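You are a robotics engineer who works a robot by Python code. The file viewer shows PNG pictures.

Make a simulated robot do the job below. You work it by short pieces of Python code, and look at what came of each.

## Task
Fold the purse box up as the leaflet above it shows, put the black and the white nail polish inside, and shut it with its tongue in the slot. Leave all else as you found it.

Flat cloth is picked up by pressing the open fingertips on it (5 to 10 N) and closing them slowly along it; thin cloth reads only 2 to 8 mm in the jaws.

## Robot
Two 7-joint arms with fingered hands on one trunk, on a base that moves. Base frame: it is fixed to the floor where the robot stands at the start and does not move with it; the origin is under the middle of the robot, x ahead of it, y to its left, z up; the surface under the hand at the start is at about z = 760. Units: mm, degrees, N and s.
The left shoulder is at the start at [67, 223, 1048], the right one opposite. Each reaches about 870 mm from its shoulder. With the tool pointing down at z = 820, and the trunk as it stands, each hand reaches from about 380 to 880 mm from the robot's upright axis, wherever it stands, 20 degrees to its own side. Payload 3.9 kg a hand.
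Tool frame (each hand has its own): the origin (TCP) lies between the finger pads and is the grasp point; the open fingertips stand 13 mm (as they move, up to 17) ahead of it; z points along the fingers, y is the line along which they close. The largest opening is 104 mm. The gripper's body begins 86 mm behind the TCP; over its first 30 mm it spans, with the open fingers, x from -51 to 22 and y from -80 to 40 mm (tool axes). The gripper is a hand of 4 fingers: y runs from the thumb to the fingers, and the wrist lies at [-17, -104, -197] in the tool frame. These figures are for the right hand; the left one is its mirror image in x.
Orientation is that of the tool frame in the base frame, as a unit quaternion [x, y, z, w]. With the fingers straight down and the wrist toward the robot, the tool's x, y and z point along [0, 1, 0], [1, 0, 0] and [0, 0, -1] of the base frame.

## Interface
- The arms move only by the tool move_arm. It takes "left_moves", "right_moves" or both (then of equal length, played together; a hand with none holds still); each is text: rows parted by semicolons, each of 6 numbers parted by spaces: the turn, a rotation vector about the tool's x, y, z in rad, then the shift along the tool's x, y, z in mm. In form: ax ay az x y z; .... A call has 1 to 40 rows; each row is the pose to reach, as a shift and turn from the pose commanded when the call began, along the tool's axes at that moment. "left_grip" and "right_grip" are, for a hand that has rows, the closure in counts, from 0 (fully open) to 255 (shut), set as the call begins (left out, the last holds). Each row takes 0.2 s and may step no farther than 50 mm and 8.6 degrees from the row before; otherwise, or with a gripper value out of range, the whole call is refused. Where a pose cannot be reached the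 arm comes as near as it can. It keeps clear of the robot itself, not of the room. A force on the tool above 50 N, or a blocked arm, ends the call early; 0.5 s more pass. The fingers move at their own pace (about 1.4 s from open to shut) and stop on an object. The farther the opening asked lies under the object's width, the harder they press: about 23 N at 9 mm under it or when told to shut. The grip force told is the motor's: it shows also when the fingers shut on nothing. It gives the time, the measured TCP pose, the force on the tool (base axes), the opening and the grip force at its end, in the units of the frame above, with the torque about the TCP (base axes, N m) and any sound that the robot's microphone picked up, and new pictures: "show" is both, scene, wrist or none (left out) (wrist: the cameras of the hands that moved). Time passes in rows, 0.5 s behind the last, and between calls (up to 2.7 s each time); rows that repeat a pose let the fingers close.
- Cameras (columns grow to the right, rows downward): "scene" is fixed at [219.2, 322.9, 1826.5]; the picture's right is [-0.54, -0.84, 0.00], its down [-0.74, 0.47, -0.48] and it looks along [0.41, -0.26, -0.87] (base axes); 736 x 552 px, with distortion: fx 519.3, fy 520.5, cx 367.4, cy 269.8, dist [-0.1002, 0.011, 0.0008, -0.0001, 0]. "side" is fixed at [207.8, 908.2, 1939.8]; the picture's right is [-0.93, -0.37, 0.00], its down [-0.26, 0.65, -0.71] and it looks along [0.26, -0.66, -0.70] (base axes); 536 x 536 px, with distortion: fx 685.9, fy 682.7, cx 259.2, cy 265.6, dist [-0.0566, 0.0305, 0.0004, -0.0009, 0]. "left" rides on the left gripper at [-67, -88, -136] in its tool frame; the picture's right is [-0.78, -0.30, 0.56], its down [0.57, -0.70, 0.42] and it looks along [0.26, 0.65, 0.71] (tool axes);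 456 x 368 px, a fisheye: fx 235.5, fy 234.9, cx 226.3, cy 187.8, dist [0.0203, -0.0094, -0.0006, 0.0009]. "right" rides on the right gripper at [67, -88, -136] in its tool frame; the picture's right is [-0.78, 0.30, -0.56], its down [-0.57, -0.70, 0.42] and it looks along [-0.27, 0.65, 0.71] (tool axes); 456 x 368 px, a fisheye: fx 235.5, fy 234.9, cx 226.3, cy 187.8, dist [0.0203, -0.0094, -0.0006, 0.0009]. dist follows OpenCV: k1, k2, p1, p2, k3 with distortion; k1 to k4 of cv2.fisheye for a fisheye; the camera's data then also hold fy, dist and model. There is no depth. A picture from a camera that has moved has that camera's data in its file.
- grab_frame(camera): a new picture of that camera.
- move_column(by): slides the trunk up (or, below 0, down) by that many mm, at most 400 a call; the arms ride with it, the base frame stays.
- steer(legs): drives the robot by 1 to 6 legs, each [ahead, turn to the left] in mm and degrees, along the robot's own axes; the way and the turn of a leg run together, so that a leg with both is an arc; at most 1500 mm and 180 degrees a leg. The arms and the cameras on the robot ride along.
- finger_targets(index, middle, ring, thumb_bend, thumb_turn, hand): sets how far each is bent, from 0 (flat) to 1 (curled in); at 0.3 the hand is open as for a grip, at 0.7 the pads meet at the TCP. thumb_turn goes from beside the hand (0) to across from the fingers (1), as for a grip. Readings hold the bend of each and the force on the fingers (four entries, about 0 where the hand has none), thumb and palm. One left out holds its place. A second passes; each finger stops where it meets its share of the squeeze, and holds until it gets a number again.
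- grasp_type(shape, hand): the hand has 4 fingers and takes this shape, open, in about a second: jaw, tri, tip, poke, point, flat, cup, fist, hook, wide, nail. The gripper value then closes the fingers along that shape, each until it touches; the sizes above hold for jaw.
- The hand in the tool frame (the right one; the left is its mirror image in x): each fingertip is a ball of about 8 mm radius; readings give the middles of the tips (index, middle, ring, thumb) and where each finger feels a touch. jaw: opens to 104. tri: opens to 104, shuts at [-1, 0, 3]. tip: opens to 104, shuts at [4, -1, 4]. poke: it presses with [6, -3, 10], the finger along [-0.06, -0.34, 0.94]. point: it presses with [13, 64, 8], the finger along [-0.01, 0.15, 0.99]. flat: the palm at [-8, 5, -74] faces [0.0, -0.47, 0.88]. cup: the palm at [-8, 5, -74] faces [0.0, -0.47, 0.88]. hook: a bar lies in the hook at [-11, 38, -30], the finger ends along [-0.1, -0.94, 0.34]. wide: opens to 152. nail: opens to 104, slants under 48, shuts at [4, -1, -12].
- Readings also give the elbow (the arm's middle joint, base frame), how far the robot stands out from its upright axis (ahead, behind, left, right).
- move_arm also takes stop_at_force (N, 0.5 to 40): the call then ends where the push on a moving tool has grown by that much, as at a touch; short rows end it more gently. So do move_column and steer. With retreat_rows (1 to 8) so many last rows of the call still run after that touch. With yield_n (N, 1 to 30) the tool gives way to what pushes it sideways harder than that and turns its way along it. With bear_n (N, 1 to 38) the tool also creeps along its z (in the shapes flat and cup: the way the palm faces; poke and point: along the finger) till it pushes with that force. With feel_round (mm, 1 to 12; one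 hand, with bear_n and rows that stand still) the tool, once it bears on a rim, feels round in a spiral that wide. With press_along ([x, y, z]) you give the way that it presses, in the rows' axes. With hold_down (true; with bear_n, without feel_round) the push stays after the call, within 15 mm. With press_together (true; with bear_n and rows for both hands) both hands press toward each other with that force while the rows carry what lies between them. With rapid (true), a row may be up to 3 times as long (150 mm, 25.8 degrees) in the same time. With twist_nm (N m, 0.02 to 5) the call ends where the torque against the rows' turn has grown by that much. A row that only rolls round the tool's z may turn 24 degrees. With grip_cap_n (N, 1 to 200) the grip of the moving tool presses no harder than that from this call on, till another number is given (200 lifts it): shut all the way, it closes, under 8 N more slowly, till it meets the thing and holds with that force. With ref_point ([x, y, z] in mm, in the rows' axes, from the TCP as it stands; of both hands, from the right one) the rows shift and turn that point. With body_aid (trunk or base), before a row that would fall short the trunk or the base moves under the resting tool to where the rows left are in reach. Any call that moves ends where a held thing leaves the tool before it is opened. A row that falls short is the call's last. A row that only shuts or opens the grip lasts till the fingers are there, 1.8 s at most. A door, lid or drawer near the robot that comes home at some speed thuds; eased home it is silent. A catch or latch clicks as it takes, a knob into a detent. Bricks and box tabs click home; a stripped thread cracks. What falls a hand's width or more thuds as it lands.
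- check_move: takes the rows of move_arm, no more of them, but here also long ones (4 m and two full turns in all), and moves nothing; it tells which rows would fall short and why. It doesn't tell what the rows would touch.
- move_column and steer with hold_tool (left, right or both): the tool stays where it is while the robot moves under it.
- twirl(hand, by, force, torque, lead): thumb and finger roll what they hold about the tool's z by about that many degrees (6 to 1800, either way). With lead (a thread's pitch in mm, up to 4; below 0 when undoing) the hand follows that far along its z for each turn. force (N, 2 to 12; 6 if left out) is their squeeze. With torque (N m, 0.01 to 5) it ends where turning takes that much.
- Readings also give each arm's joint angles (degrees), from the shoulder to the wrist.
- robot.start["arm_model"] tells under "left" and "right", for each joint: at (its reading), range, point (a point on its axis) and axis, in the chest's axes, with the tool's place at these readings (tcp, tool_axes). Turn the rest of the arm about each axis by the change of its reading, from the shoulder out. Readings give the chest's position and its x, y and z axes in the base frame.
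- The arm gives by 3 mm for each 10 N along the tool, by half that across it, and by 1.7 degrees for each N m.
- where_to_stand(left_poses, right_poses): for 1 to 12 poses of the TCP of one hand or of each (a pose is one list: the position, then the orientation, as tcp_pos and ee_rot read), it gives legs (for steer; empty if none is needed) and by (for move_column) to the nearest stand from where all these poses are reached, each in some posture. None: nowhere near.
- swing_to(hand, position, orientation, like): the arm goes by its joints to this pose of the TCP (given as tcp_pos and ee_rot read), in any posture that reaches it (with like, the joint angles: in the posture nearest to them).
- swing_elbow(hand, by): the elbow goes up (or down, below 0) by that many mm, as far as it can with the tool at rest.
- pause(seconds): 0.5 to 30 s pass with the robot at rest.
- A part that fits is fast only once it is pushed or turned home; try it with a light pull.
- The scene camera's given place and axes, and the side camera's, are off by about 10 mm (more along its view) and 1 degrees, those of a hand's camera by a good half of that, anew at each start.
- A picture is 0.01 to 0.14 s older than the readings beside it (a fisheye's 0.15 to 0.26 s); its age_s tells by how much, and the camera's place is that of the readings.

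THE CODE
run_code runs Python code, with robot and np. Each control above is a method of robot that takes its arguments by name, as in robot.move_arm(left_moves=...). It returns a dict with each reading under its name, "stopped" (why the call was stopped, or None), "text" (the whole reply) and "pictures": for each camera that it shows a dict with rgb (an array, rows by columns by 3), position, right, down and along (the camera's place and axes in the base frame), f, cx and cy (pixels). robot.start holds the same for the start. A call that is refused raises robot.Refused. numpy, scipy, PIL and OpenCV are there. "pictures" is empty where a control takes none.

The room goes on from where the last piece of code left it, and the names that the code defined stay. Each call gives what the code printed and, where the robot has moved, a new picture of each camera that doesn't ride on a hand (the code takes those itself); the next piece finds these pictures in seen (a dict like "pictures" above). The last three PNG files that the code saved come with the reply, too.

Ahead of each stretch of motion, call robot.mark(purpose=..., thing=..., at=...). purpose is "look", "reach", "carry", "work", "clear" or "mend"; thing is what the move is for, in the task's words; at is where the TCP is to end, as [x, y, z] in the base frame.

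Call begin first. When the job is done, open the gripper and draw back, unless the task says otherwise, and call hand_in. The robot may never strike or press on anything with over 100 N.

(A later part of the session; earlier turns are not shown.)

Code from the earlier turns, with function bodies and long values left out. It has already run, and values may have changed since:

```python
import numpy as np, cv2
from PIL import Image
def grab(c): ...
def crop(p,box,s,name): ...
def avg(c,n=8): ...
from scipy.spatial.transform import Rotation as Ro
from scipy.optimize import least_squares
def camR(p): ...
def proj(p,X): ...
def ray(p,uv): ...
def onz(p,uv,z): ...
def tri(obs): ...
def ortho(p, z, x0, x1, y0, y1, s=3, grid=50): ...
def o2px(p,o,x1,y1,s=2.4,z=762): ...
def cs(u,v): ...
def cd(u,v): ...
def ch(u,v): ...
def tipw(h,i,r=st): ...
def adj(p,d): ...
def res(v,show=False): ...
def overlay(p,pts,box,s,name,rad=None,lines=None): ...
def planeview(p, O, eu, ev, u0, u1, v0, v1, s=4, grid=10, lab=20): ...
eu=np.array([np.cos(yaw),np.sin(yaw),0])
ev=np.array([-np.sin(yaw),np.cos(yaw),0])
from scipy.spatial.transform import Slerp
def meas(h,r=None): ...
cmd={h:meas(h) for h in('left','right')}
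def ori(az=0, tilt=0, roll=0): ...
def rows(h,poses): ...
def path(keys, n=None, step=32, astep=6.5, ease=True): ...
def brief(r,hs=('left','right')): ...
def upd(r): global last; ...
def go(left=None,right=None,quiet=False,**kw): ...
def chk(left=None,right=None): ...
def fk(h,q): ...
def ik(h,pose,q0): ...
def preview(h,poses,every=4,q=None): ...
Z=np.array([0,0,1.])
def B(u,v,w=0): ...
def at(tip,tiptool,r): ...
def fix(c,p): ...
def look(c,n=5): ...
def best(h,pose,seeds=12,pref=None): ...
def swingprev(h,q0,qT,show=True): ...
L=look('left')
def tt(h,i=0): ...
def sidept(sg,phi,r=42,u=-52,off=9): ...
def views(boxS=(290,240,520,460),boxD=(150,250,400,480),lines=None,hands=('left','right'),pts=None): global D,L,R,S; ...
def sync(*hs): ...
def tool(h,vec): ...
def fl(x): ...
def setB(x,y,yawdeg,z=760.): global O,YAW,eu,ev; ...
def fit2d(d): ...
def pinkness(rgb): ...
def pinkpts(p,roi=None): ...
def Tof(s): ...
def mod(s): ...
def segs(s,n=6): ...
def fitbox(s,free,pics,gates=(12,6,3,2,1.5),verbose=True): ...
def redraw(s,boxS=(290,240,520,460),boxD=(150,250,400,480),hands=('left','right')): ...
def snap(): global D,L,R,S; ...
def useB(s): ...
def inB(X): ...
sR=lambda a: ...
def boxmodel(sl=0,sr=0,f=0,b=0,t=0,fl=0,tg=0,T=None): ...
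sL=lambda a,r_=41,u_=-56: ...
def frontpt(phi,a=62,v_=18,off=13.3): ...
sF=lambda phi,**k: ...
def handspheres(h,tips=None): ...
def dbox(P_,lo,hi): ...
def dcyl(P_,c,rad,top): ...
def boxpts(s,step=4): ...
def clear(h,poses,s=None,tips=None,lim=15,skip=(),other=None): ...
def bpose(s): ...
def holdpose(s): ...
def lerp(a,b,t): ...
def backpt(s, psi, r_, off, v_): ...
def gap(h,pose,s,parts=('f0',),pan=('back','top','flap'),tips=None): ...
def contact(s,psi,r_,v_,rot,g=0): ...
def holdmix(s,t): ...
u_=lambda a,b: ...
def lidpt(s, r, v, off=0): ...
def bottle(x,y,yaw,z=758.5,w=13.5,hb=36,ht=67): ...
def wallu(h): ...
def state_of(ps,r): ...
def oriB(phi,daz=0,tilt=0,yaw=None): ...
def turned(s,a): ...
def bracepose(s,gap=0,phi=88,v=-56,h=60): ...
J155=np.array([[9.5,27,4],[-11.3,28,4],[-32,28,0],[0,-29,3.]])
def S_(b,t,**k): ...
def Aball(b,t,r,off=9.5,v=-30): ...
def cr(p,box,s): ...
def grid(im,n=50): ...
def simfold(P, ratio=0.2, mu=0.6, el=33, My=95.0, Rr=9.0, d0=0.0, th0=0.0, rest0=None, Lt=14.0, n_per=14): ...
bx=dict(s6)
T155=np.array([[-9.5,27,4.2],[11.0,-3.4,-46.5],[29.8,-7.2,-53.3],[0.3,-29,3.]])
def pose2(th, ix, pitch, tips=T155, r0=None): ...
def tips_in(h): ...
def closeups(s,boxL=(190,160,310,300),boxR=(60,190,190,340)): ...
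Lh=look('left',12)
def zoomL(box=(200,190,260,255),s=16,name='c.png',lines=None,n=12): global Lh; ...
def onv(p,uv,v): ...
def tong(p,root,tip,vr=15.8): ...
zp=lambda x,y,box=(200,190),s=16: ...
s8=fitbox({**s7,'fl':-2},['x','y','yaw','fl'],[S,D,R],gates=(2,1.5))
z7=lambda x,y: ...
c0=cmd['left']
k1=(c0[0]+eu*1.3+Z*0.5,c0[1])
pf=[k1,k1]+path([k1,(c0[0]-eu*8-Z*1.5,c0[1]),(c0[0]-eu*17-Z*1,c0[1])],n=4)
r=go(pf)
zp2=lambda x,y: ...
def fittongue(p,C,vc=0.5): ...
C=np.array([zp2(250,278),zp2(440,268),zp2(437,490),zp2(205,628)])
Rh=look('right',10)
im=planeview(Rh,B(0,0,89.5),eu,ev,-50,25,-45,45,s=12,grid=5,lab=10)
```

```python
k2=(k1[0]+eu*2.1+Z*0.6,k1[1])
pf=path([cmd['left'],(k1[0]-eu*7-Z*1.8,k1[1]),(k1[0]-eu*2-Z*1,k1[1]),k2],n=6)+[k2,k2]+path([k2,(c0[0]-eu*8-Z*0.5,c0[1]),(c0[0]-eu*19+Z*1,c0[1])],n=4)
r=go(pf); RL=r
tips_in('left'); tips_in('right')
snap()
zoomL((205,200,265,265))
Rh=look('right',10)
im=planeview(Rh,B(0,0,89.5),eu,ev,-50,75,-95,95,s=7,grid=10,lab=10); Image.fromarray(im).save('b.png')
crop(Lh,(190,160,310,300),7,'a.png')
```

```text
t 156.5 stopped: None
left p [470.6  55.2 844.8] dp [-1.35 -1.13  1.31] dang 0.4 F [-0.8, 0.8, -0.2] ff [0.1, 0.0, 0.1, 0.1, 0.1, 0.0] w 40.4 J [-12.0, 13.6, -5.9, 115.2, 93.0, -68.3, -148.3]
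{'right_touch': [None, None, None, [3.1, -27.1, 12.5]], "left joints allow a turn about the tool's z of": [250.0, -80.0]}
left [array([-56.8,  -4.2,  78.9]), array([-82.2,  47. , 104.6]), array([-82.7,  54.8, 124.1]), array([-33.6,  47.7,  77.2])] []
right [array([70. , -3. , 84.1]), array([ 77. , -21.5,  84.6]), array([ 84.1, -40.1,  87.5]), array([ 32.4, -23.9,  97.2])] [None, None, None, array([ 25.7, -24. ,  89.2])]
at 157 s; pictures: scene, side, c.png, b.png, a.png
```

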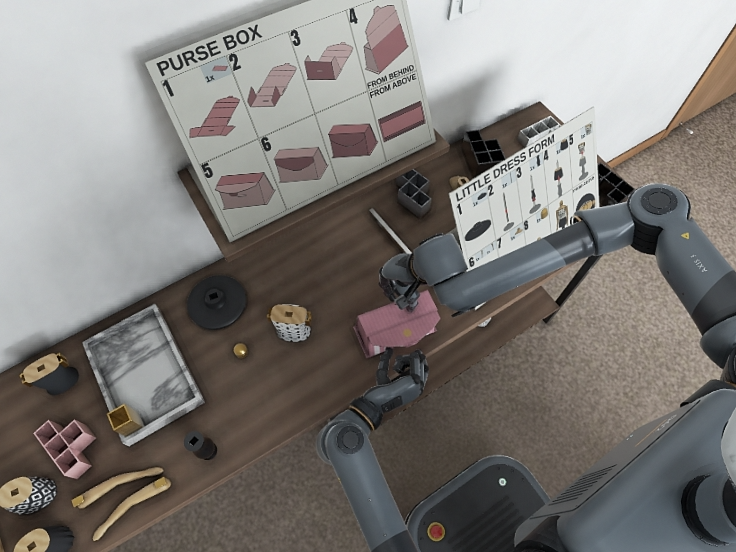

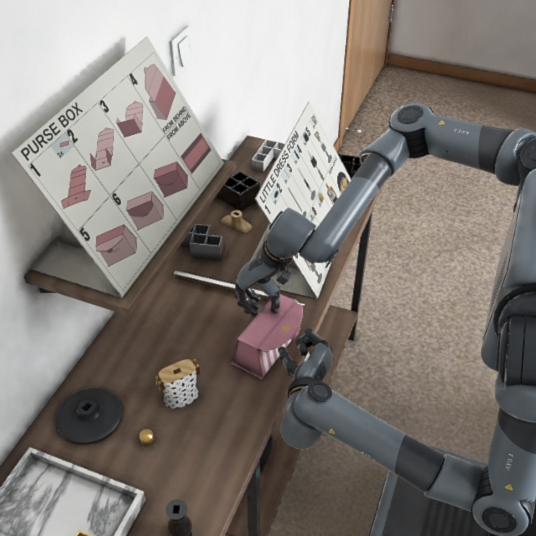

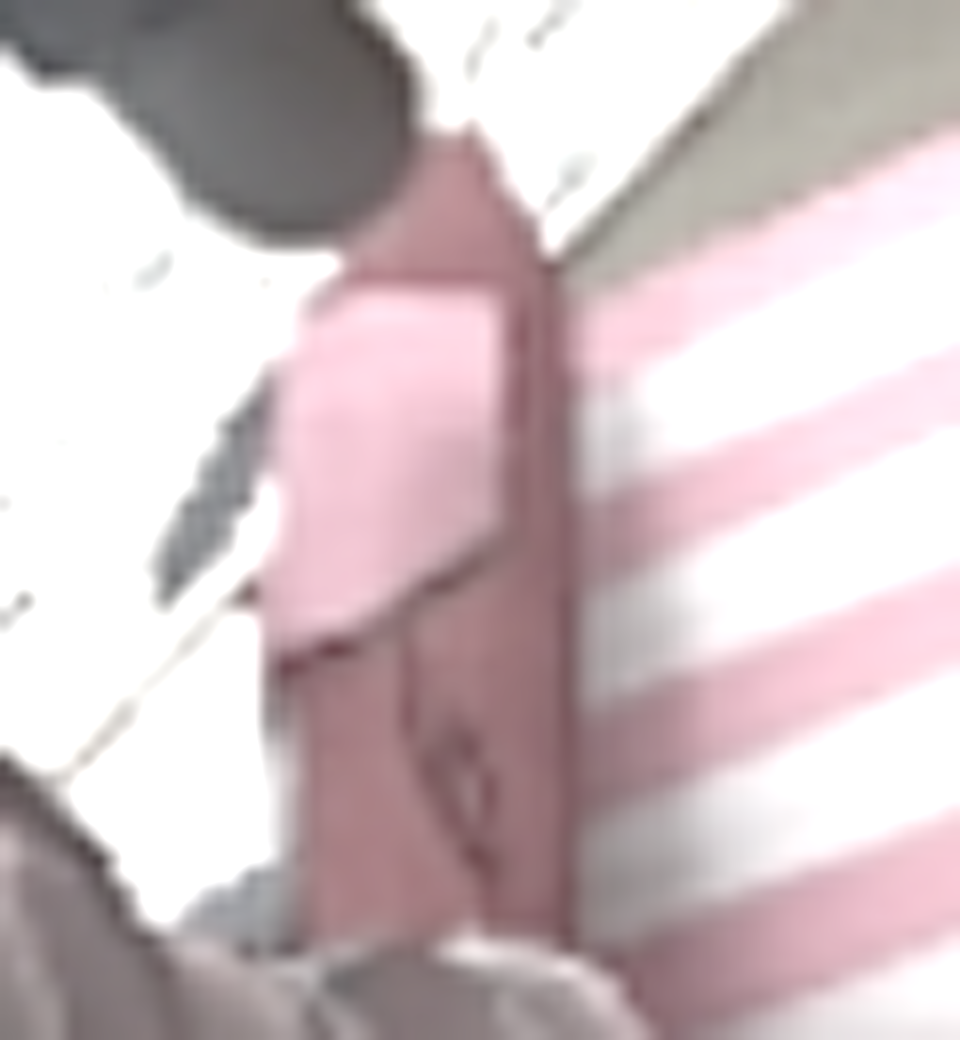

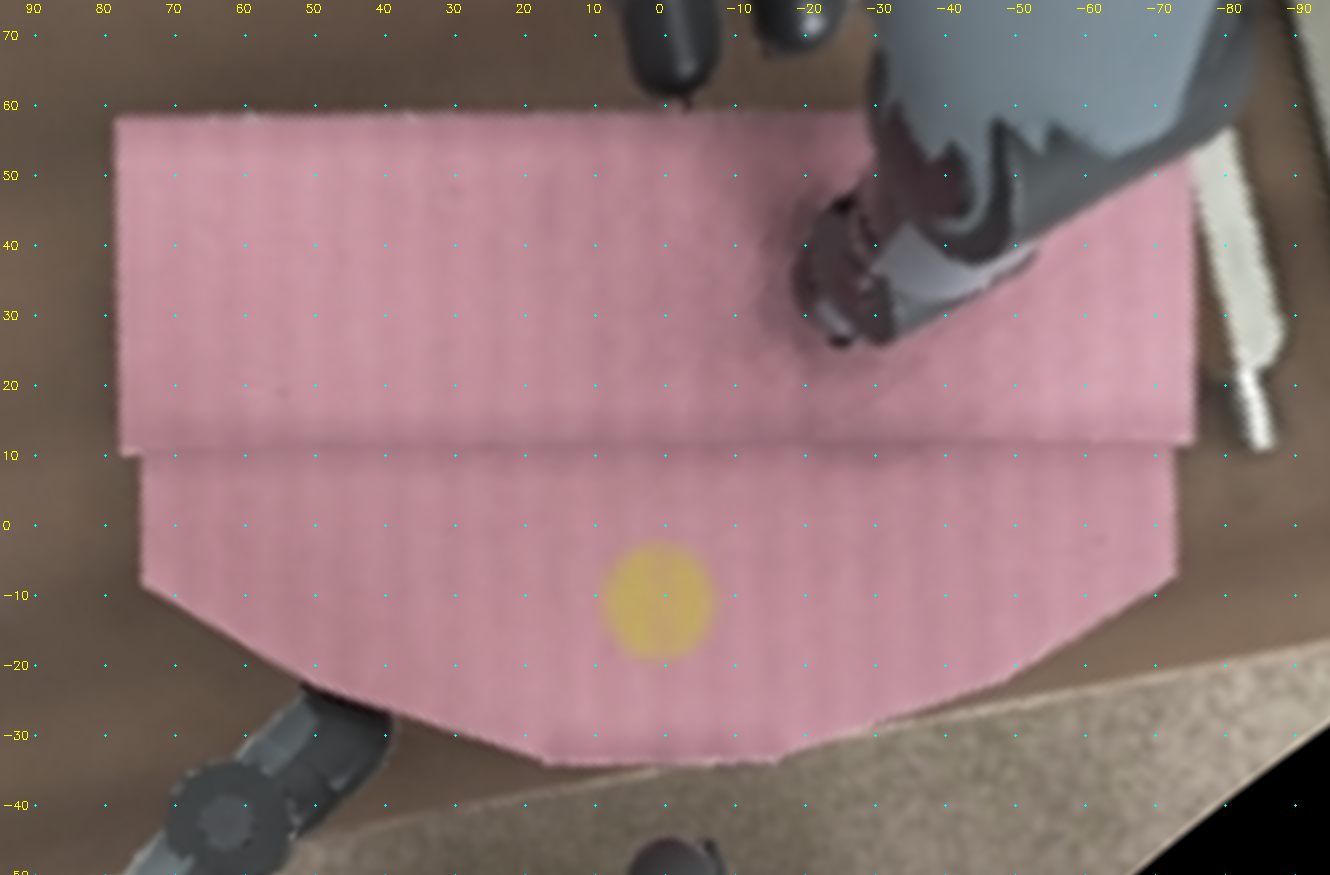

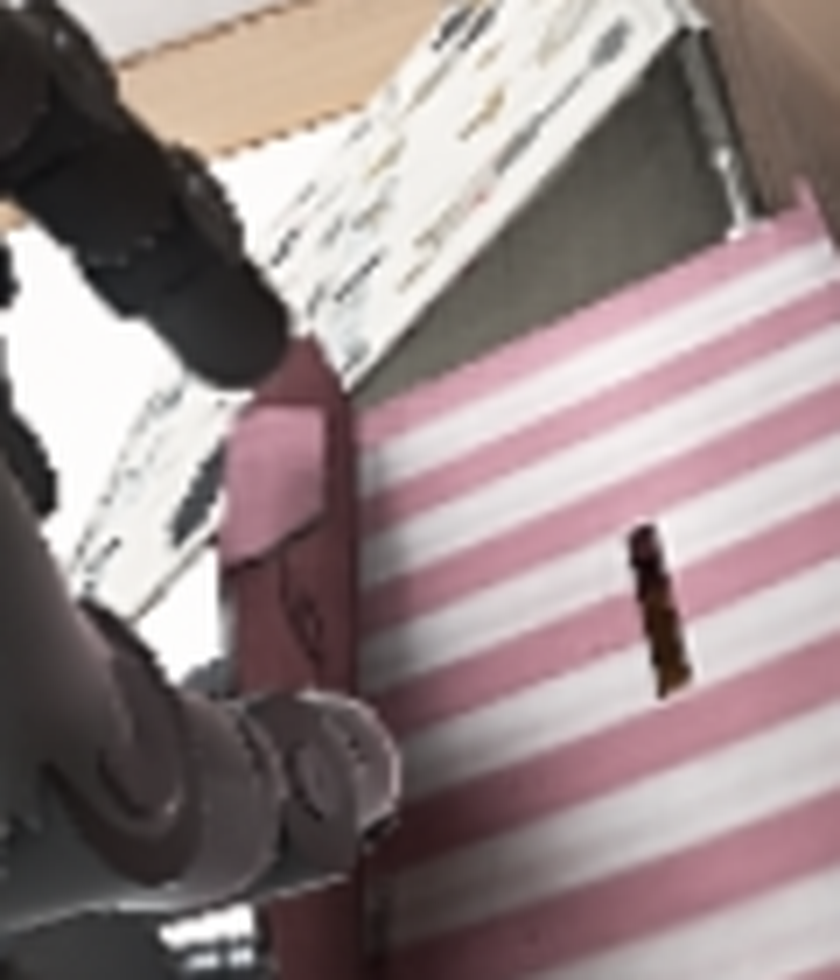

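```python
C=np.array([zp2(305,297),zp2(508,295),zp2(505,530),zp2(265,645)])
print(fittongue(Lh,C))
HG=np.array([11.5,88.5])
def fball(dl,r=35,off=9.5,v=0):
    d=np.radians(dl); return B(HG[0]-r*np.cos(d)-off*np.sin(d),v,HG[1]-r*np.sin(d)+off*np.cos(d))
rF=oriB(70,9)
c1=cmd['left']; mid=Slerp([0,1],Ro.concatenate([c1[1],rF]))
keys=[c1,at(B(-55,-2,95),T155[0],mid(.45)),at(B(-41,-1,105),T155[0],mid(.85)),at(fball(0,36,11),T155[0],rF)]+[at(fball(d_,35,9+d_/60),T155[0],rF) for d_ in (15,30,45,58)]
pf=path(keys,n=20)
sF={**bx,'t':79,'fl':0,'tg':98}
clear('left',pf[:9],sF,tips=T155,lim=18,other=('right',[cmd['right']],J155))
for d_ in (15,30,45,58,78): clear('left',[at(fball(d_,35,9+d_/60),T155[0],rF)],{**sF,'fl':d_},tips=T155,lim=15,other=('right',[cmd['right']],J155))
print([np.round(inB(p+r.apply(T155[0]))[[0,2]]) for p,r in pf])
chk(left=pf); preview('left',pf);
```

```text
(array([-38.1,  88.3,  12.4,  93.6,  10.2,  15.2]), array([-0.4, -0.2, -0.1,  0. ,  0.1, -0. ,  0.4,  0.2, -0.4]))
left clear: [(2.5, 'flap', 'thumb', 1), (11.4, 'flap', 'f0', 8), (11.4, 'tongue', 'f0', 8)]
left clear: [(-0.2, 'flap', 'f0', 0), (4.9, 'tongue', 'f0', 0), (11.5, 'flap', 'thumb', 0)]
left clear: [(0.0, 'flap', 'f0', 0), (5.1, 'tongue', 'f0', 0), (11.8, 'flap', 'thumb', 0)]
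left clear: [(0.2, 'flap', 'f0', 0), (5.4, 'tongue', 'f0', 0), (11.7, 'flap', 'thumb', 0)]
left clear: [(0.4, 'flap', 'f0', 0), (5.4, 'tongue', 'f0', 0), (11.0, 'flap', 'thumb', 0)]
left clear: [(0.6, 'flap', 'f0', 0), (5.4, 'front', 'f0', 0), (5.5, 'tongue', 'f0', 0), (9.0, 'flap', 'thumb', 0), (13.5, 'front', 'thumb', 0)]
[array([-57.,  79.]), array([-57.,  81.]), array([-57.,  82.]), array([-57.,  84.]), array([-57.,  87.]), array([-57.,  89.]), array([-56.,  92.]), array([-55.,  94.]), array([-54.,  97.]), array([-51., 101.]), array([-48., 103.]), array([-44., 105.]), array([-39., 105.]), array([-29., 102.]), array([-25.,  98.]), array([-25.,  88.]), array([-24.,  80.]), array([-22.,  73.]), array([-19.,  68.]), array([-15.,  64.])]
every row is in reach
left fingertips at the last pose, as now bent (base frame): [[497.0, 26.0, 826.0], [458.0, 59.0, 862.0], [457.0, 62.0, 882.0], [501.0, 82.0, 835.0]]
0 [ -13.   14.   -6.  116.   92.  -67. -147.] err 0.0 elb [ 31. 288. 906.] wr [382. 256. 890.]
4 [ -17.   13.   -8.  122.   84.  -62. -143.] err 0.0 elb [  9. 281. 908.] wr [360. 246. 906.]
8 [ -22.    9.  -14.  131.   67.  -54. -134.] err 0.0 elb [-21. 259. 912.] wr [329. 221. 932.]
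12 [ -27.    0.  -22.  134.   41.  -49. -124.] err 0.0 elb [-38. 207. 916.] wr [310. 184. 954.]
16 [ -27.   -4.  -23.  128.   35.  -44. -125.] err 0.0 elb [-34. 188. 916.] wr [315. 167. 934.]
19 [ -25.   -3.  -23.  125.   37.  -42. -126.] err 0.0 elb [-26. 191. 913.] wr [323. 165. 918.]
at 157 s; pictures: scene, side
```

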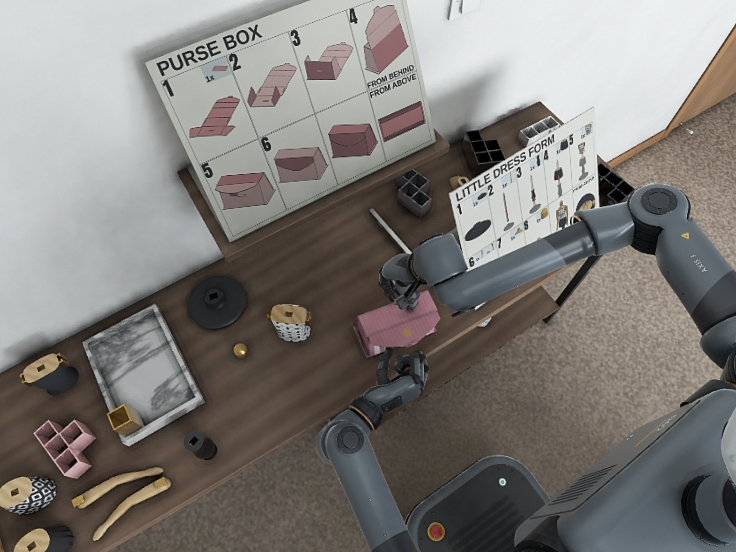

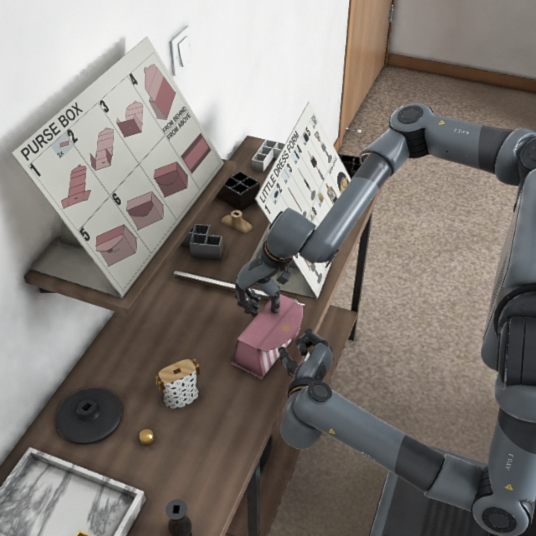

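```python
k3=(k2[0]+eu*1.7+Z*0.5,k2[1])
p1=path([cmd['left'],(k1[0]-eu*7-Z*1.8,k1[1]),(k1[0]-eu*1-Z*0.7,k1[1]),k3],n=6)+[k3,k3]
mid=Slerp([0,1],Ro.concatenate([k3[1],rF]))
keys=[k3,at(B(-48,-2,77.5),T155[0],mid(.04)),at(B(-58,-2,84),T155[0],mid(.3)),at(B(-55,-2,98),T155[0],mid(.62)),at(B(-41,-1,105),T155[0],mid(.9)),at(fball(0,36,11),T155[0],rF)]
p2=path(keys,n=13)
p3=[at(fball(d_,35,9+d_/60),T155[0],rF) for d_ in (7,16,26,36,45,52,57)]
clear('left',p2[2:],sF,tips=T155,lim=14,other=('right',[cmd['right']],J155))
print([np.round(inB(p+r.apply(T155[3]))) for p,r in p2[:8]])
robot.mark(purpose='work',thing='tongue and flap of the purse box',at=[float(x) for x in p3[-1][0]])
r=go(p1+p2+p3); RL=r
tips_in('left'); tips_in('right'); print(r['right_finger forces'])
snap(); Lh=look('left',10)
redraw({**sF,'fl':57},(340,280,450,380),(220,285,320,385),hands=('right',))
crop(Lh,(190,160,320,300),8,'b.png')
```

```text
left clear: [(1.7, 'flap', 'f0', 10), (2.0, 'flap', 'thumb', 0), (4.4, 'tongue', 'f0', 10)]
[array([-17.,  49.,  77.]), array([-25.,  50.,  77.]), array([-31.,  51.,  78.]), array([-38.,  52.,  81.]), array([-43.,  53.,  85.]), array([-46.,  53.,  91.]), array([-48.,  54.,  99.]), array([-50.,  54., 104.])]
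t 162.4 stopped: None
left p [498.   52.4 838. ] dp [ 0.69 -1.11  2.07] dang 0.6 F [-2.0, 0.2, 2.0] ff [2.8, 0.1, 0.0, 0.1, 0.1, 0.0] w 39.5 J [-19.8, 13.4, -29.4, 124.7, 31.4, -30.8, -107.1]
{'left_touch': [[-13.5, 27.7, 13.1], None, None, None], 'right_touch': [None, None, None, [3.9, -25.8, 13.2]], "left joints allow a turn about the tool's z of": [190.0, -170.0]}
left [array([-14.8,   0.7,  68. ]), array([-59.2,  23.7, 103.1]), array([-61.1,  26.7, 123.8]), array([-21.9,  54.6,  75.5])] [array([-8.2, -0.7, 59.9]), None, None, None]
right [array([69.6, -2. , 85. ]), array([ 76.6, -20.5,  85.5]), array([ 83.7, -39.2,  88.4]), array([ 32. , -23. ,  98.1])] [None, None, None, array([ 26. , -21.9,  89.1])]
[0.0, 0.1, 0.0, 0.0, 5.5, 0.0]
at 162 s; pictures: scene, side, a.png, c.png, b.png
```

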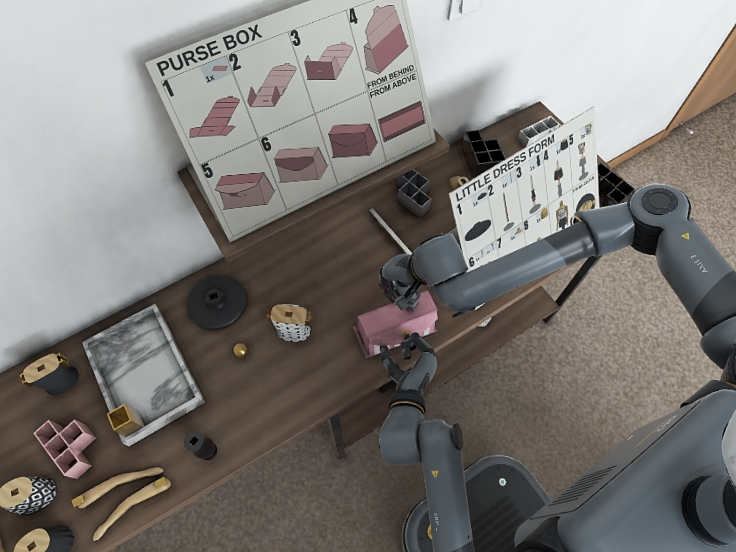

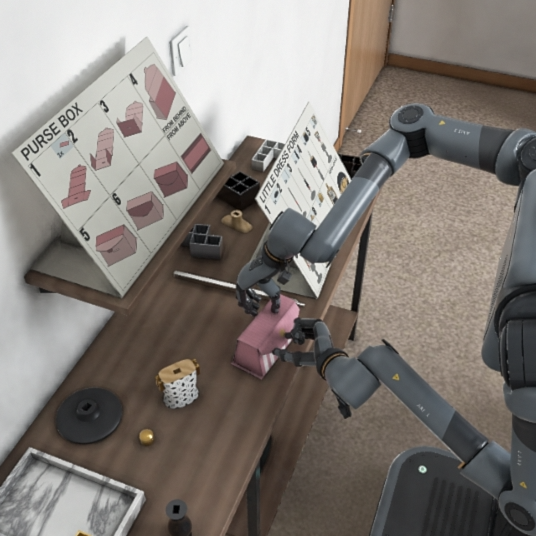

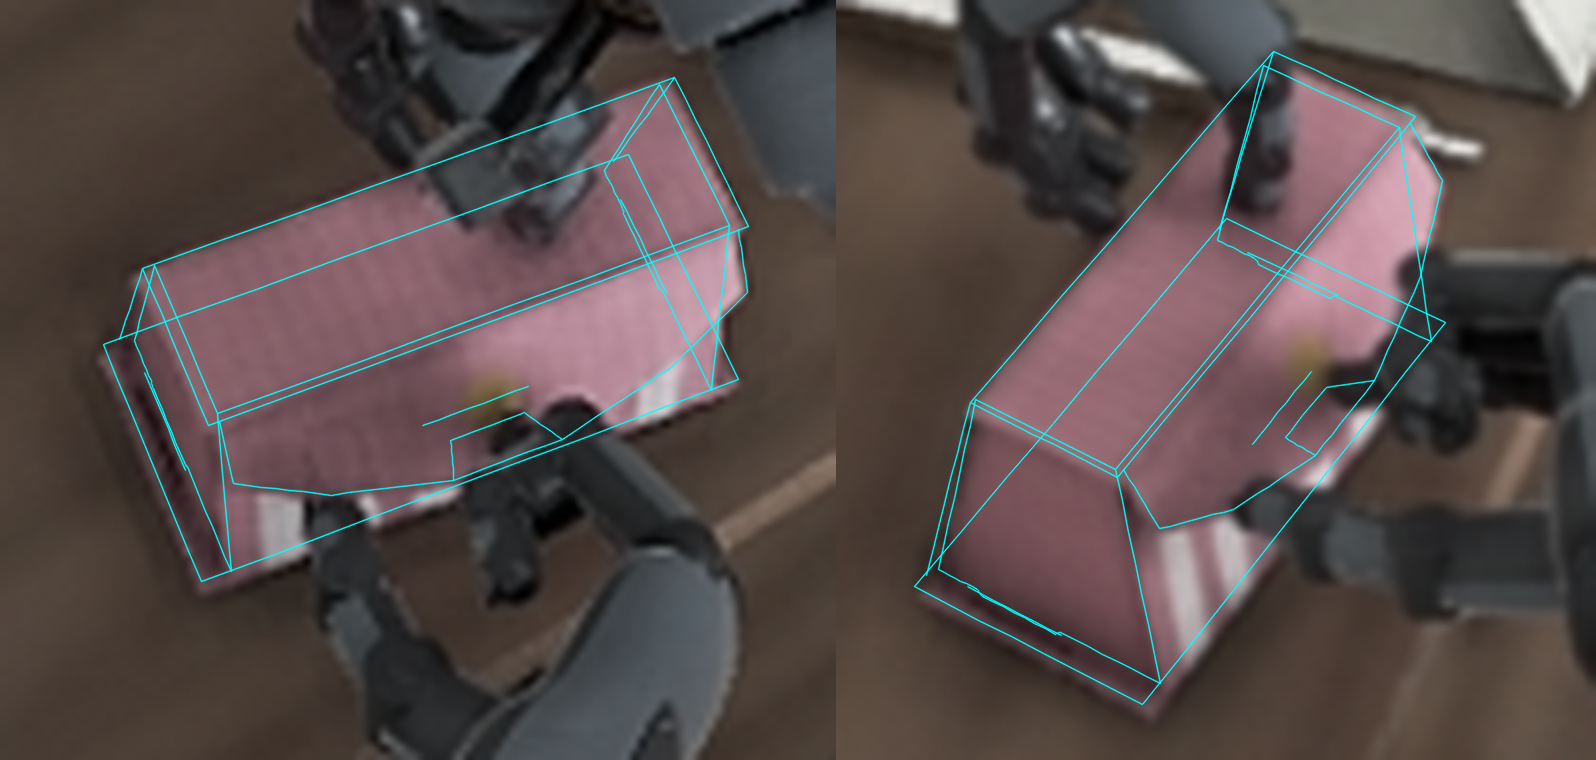

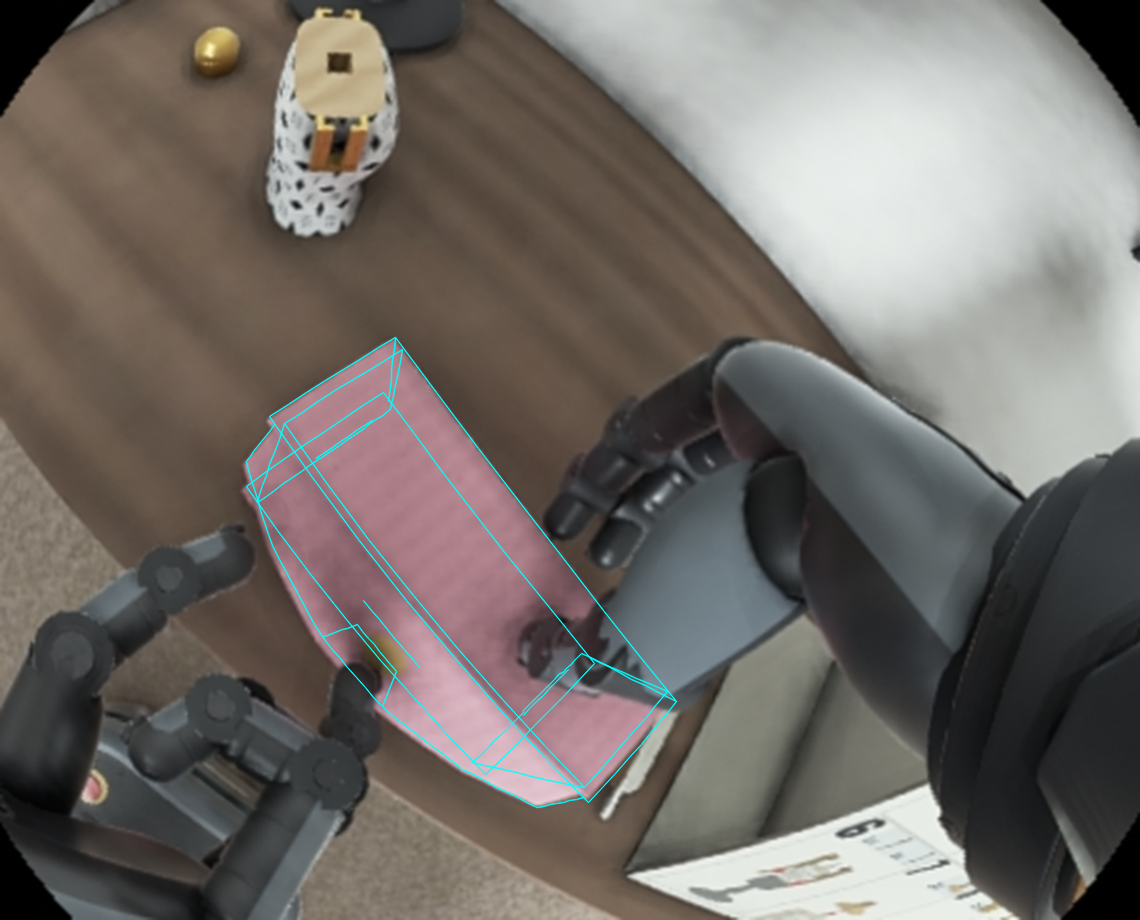

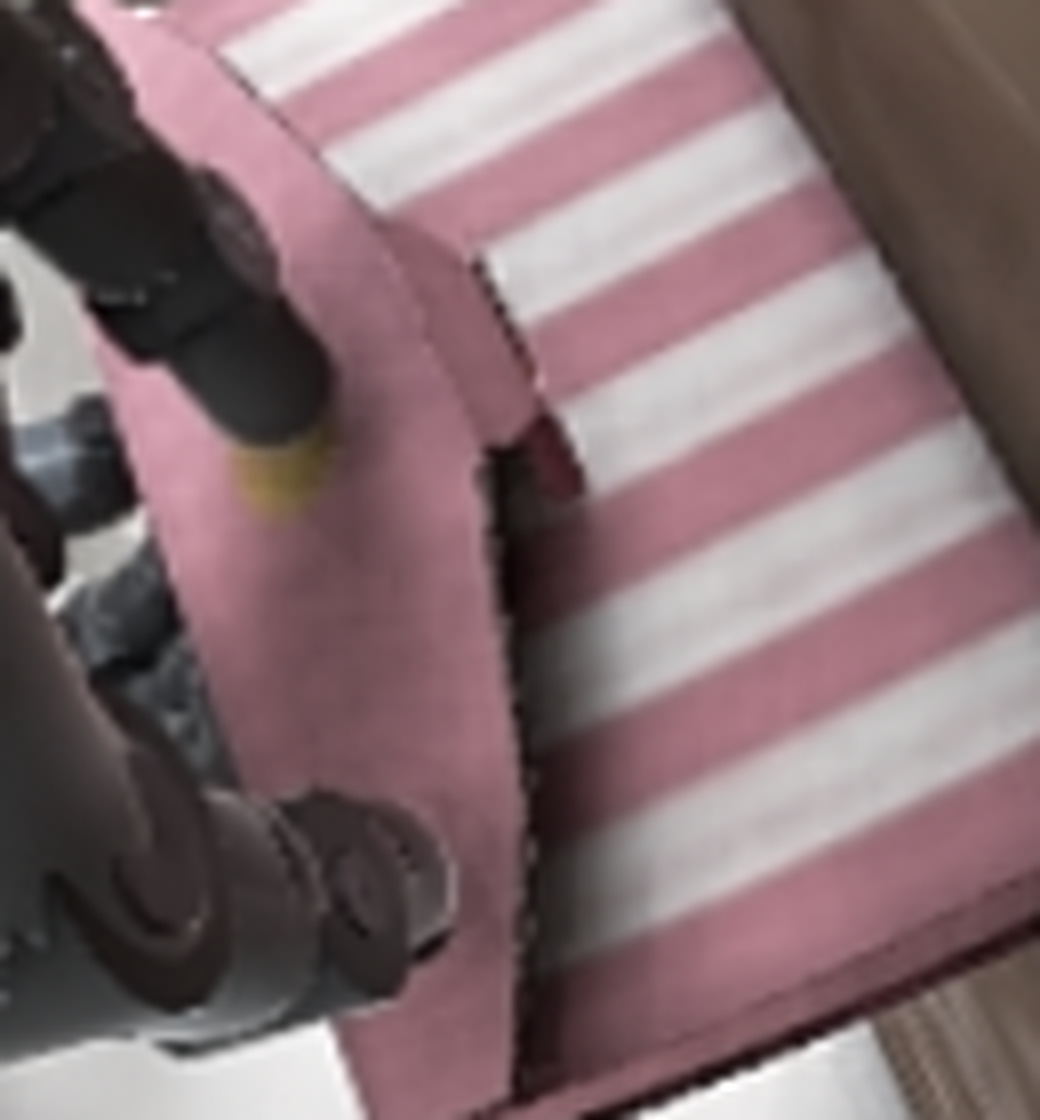

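```python
Lh=look('left',20)
box=(228,178,273,230); s=20
im=cv2.resize(Lh['rgb'][box[1]:box[3],box[0]:box[2]].astype(np.float32),None,fx=s,fy=s,interpolation=cv2.INTER_CUBIC)
im=np.clip((np.clip(im,0,255)/255)**0.8*290,0,255).astype(np.uint8); Image.fromarray(im).save('a.png')
print(inB(Lh['position']))
ew=eu*np.sin(np.radians(9.3))+Z*np.cos(np.radians(9.3))
im=planeview(Lh,B(-2.3,0,0),ew,ev,25,70,-45,35,s=14,grid=5,lab=5); Image.fromarray(im).save('b.png')
```

```text
[-187.55   91.01   56.18]
at 162 s; pictures: a.png, b.png
```

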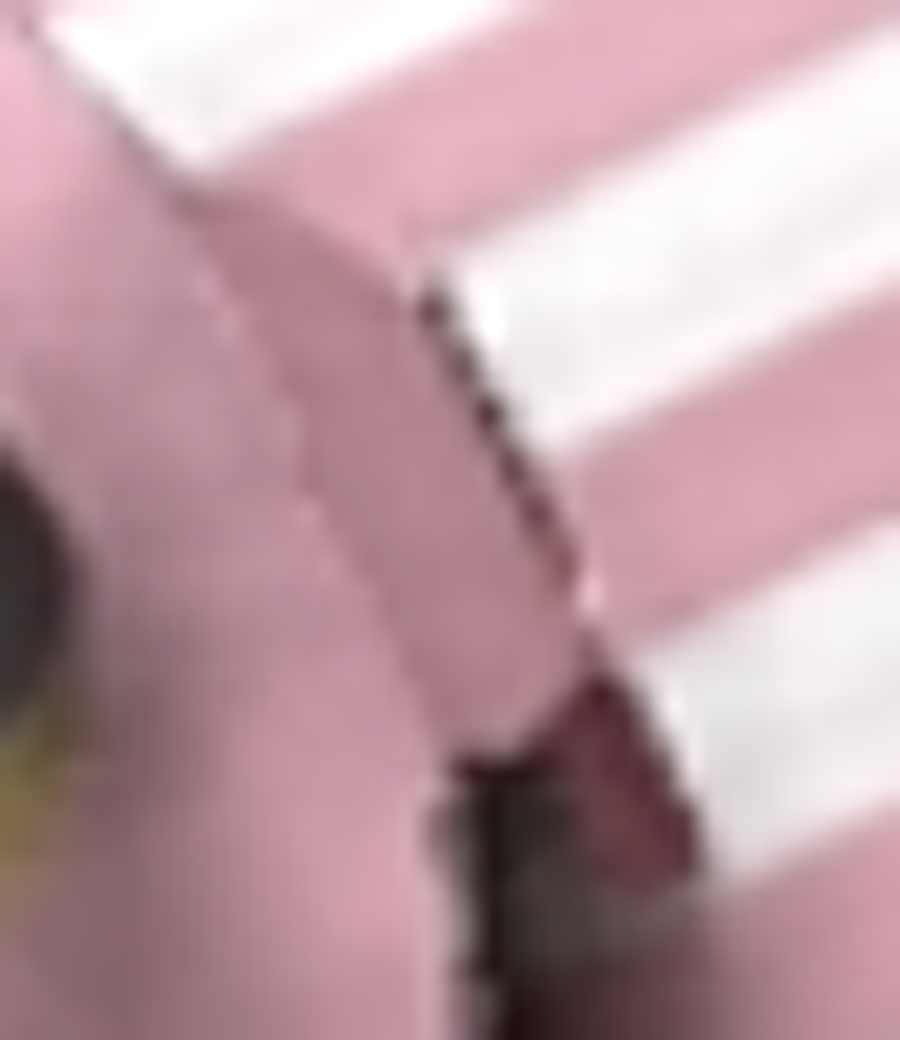

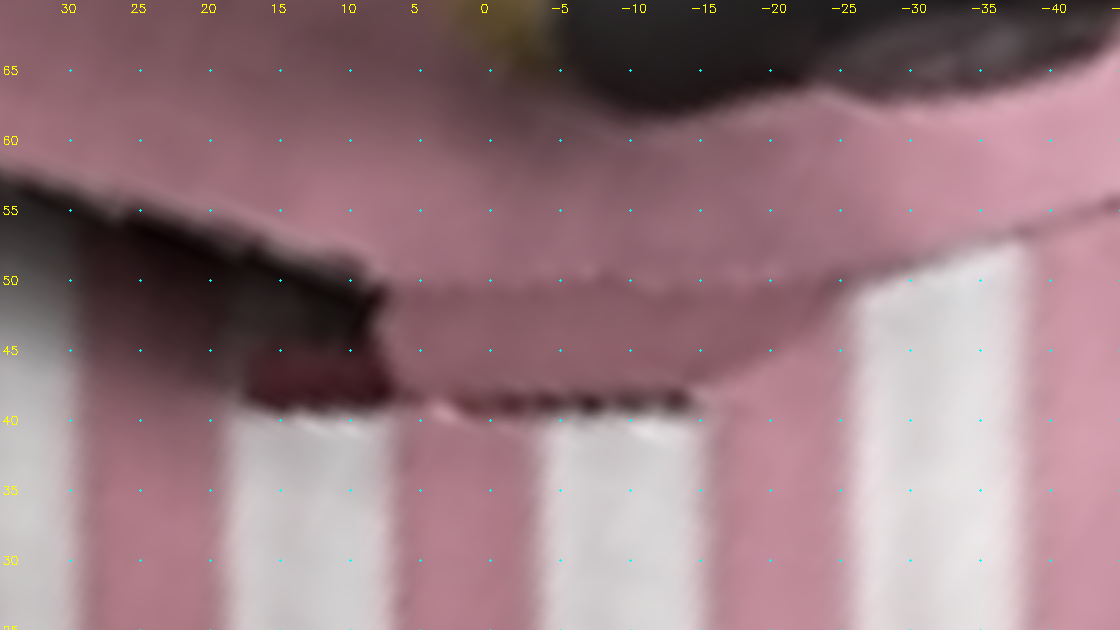

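```python
c2=cmd['left']
keys=[c2,at(B(-10.5,0,58),T155[0],rF),at(B(-6,0,53.5),T155[0],rF),at(B(-3.5,0,52),T155[0],rF)]
pf=path(keys,n=9,ease=False)
robot.mark(purpose='work',thing='tongue into the slot',at=[float(x) for x in pf[-1][0]])
r=go(pf,stop_at_force=4); RL=r
tips_in('left'); tips_in('right'); print(r['right_finger forces'],r['right_wrist_force'])
snap(); Lh=look('left',10)
redraw({**sF,'fl':78},(340,280,450,380),(220,285,320,385),hands=('right',))
crop(Lh,(190,160,320,300),8,'b.png')
```

```text
t 164.2 stopped: stopped in row 7 (left hand): the force on the tool changed by as much as was asked; the commanded pose now lies on the row's line, as far along as the tool got
left p [500.6  52.  831.1] dp [0. 0. 0.] dang 0.0 F [-1.0, -0.3, 0.8] ff [1.6, 0.1, 0.0, 0.0, 0.0, 0.0] w 39.9 J [-18.9, 13.5, -29.5, 123.3, 31.7, -30.2, -107.1]
{'left_touch': [[-13.9, 30.5, 13.3], None, None, None], 'right_touch': [[10.7, 14.7, 7.5], None, None, [4.3, -26.3, 12.0]], "left joints allow a turn about the tool's z of": [190.0, -170.0], 'stopped in row 7 (left hand)': "the force on the tool changed by as much as was asked; the commanded pose now lies on the row's line, as far along as the tool got"}
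left [array([-11.5,  -1.5,  59.8]), array([-56.5,  23.8,  96.3]), array([-58.4,  26.8, 117. ]), array([-19.2,  54.8,  68.6])] [array([-5.2, -3.3, 52.5]), None, None, None]
right [array([69.7, -3.3, 84.7]), array([ 76.7, -21.8,  85.3]), array([ 83.8, -40.5,  88.2]), array([ 32. , -24.3,  97.9])] [array([62.2, -3.6, 83.7]), None, None, array([ 25.8, -23. ,  90.2])]
[0.3, 0.0, 0.0, 0.1, 0.7, 0.0] [0.3, 0.0, 0.8]
at 164 s; pictures: scene, side, a.png, c.png, b.png
```

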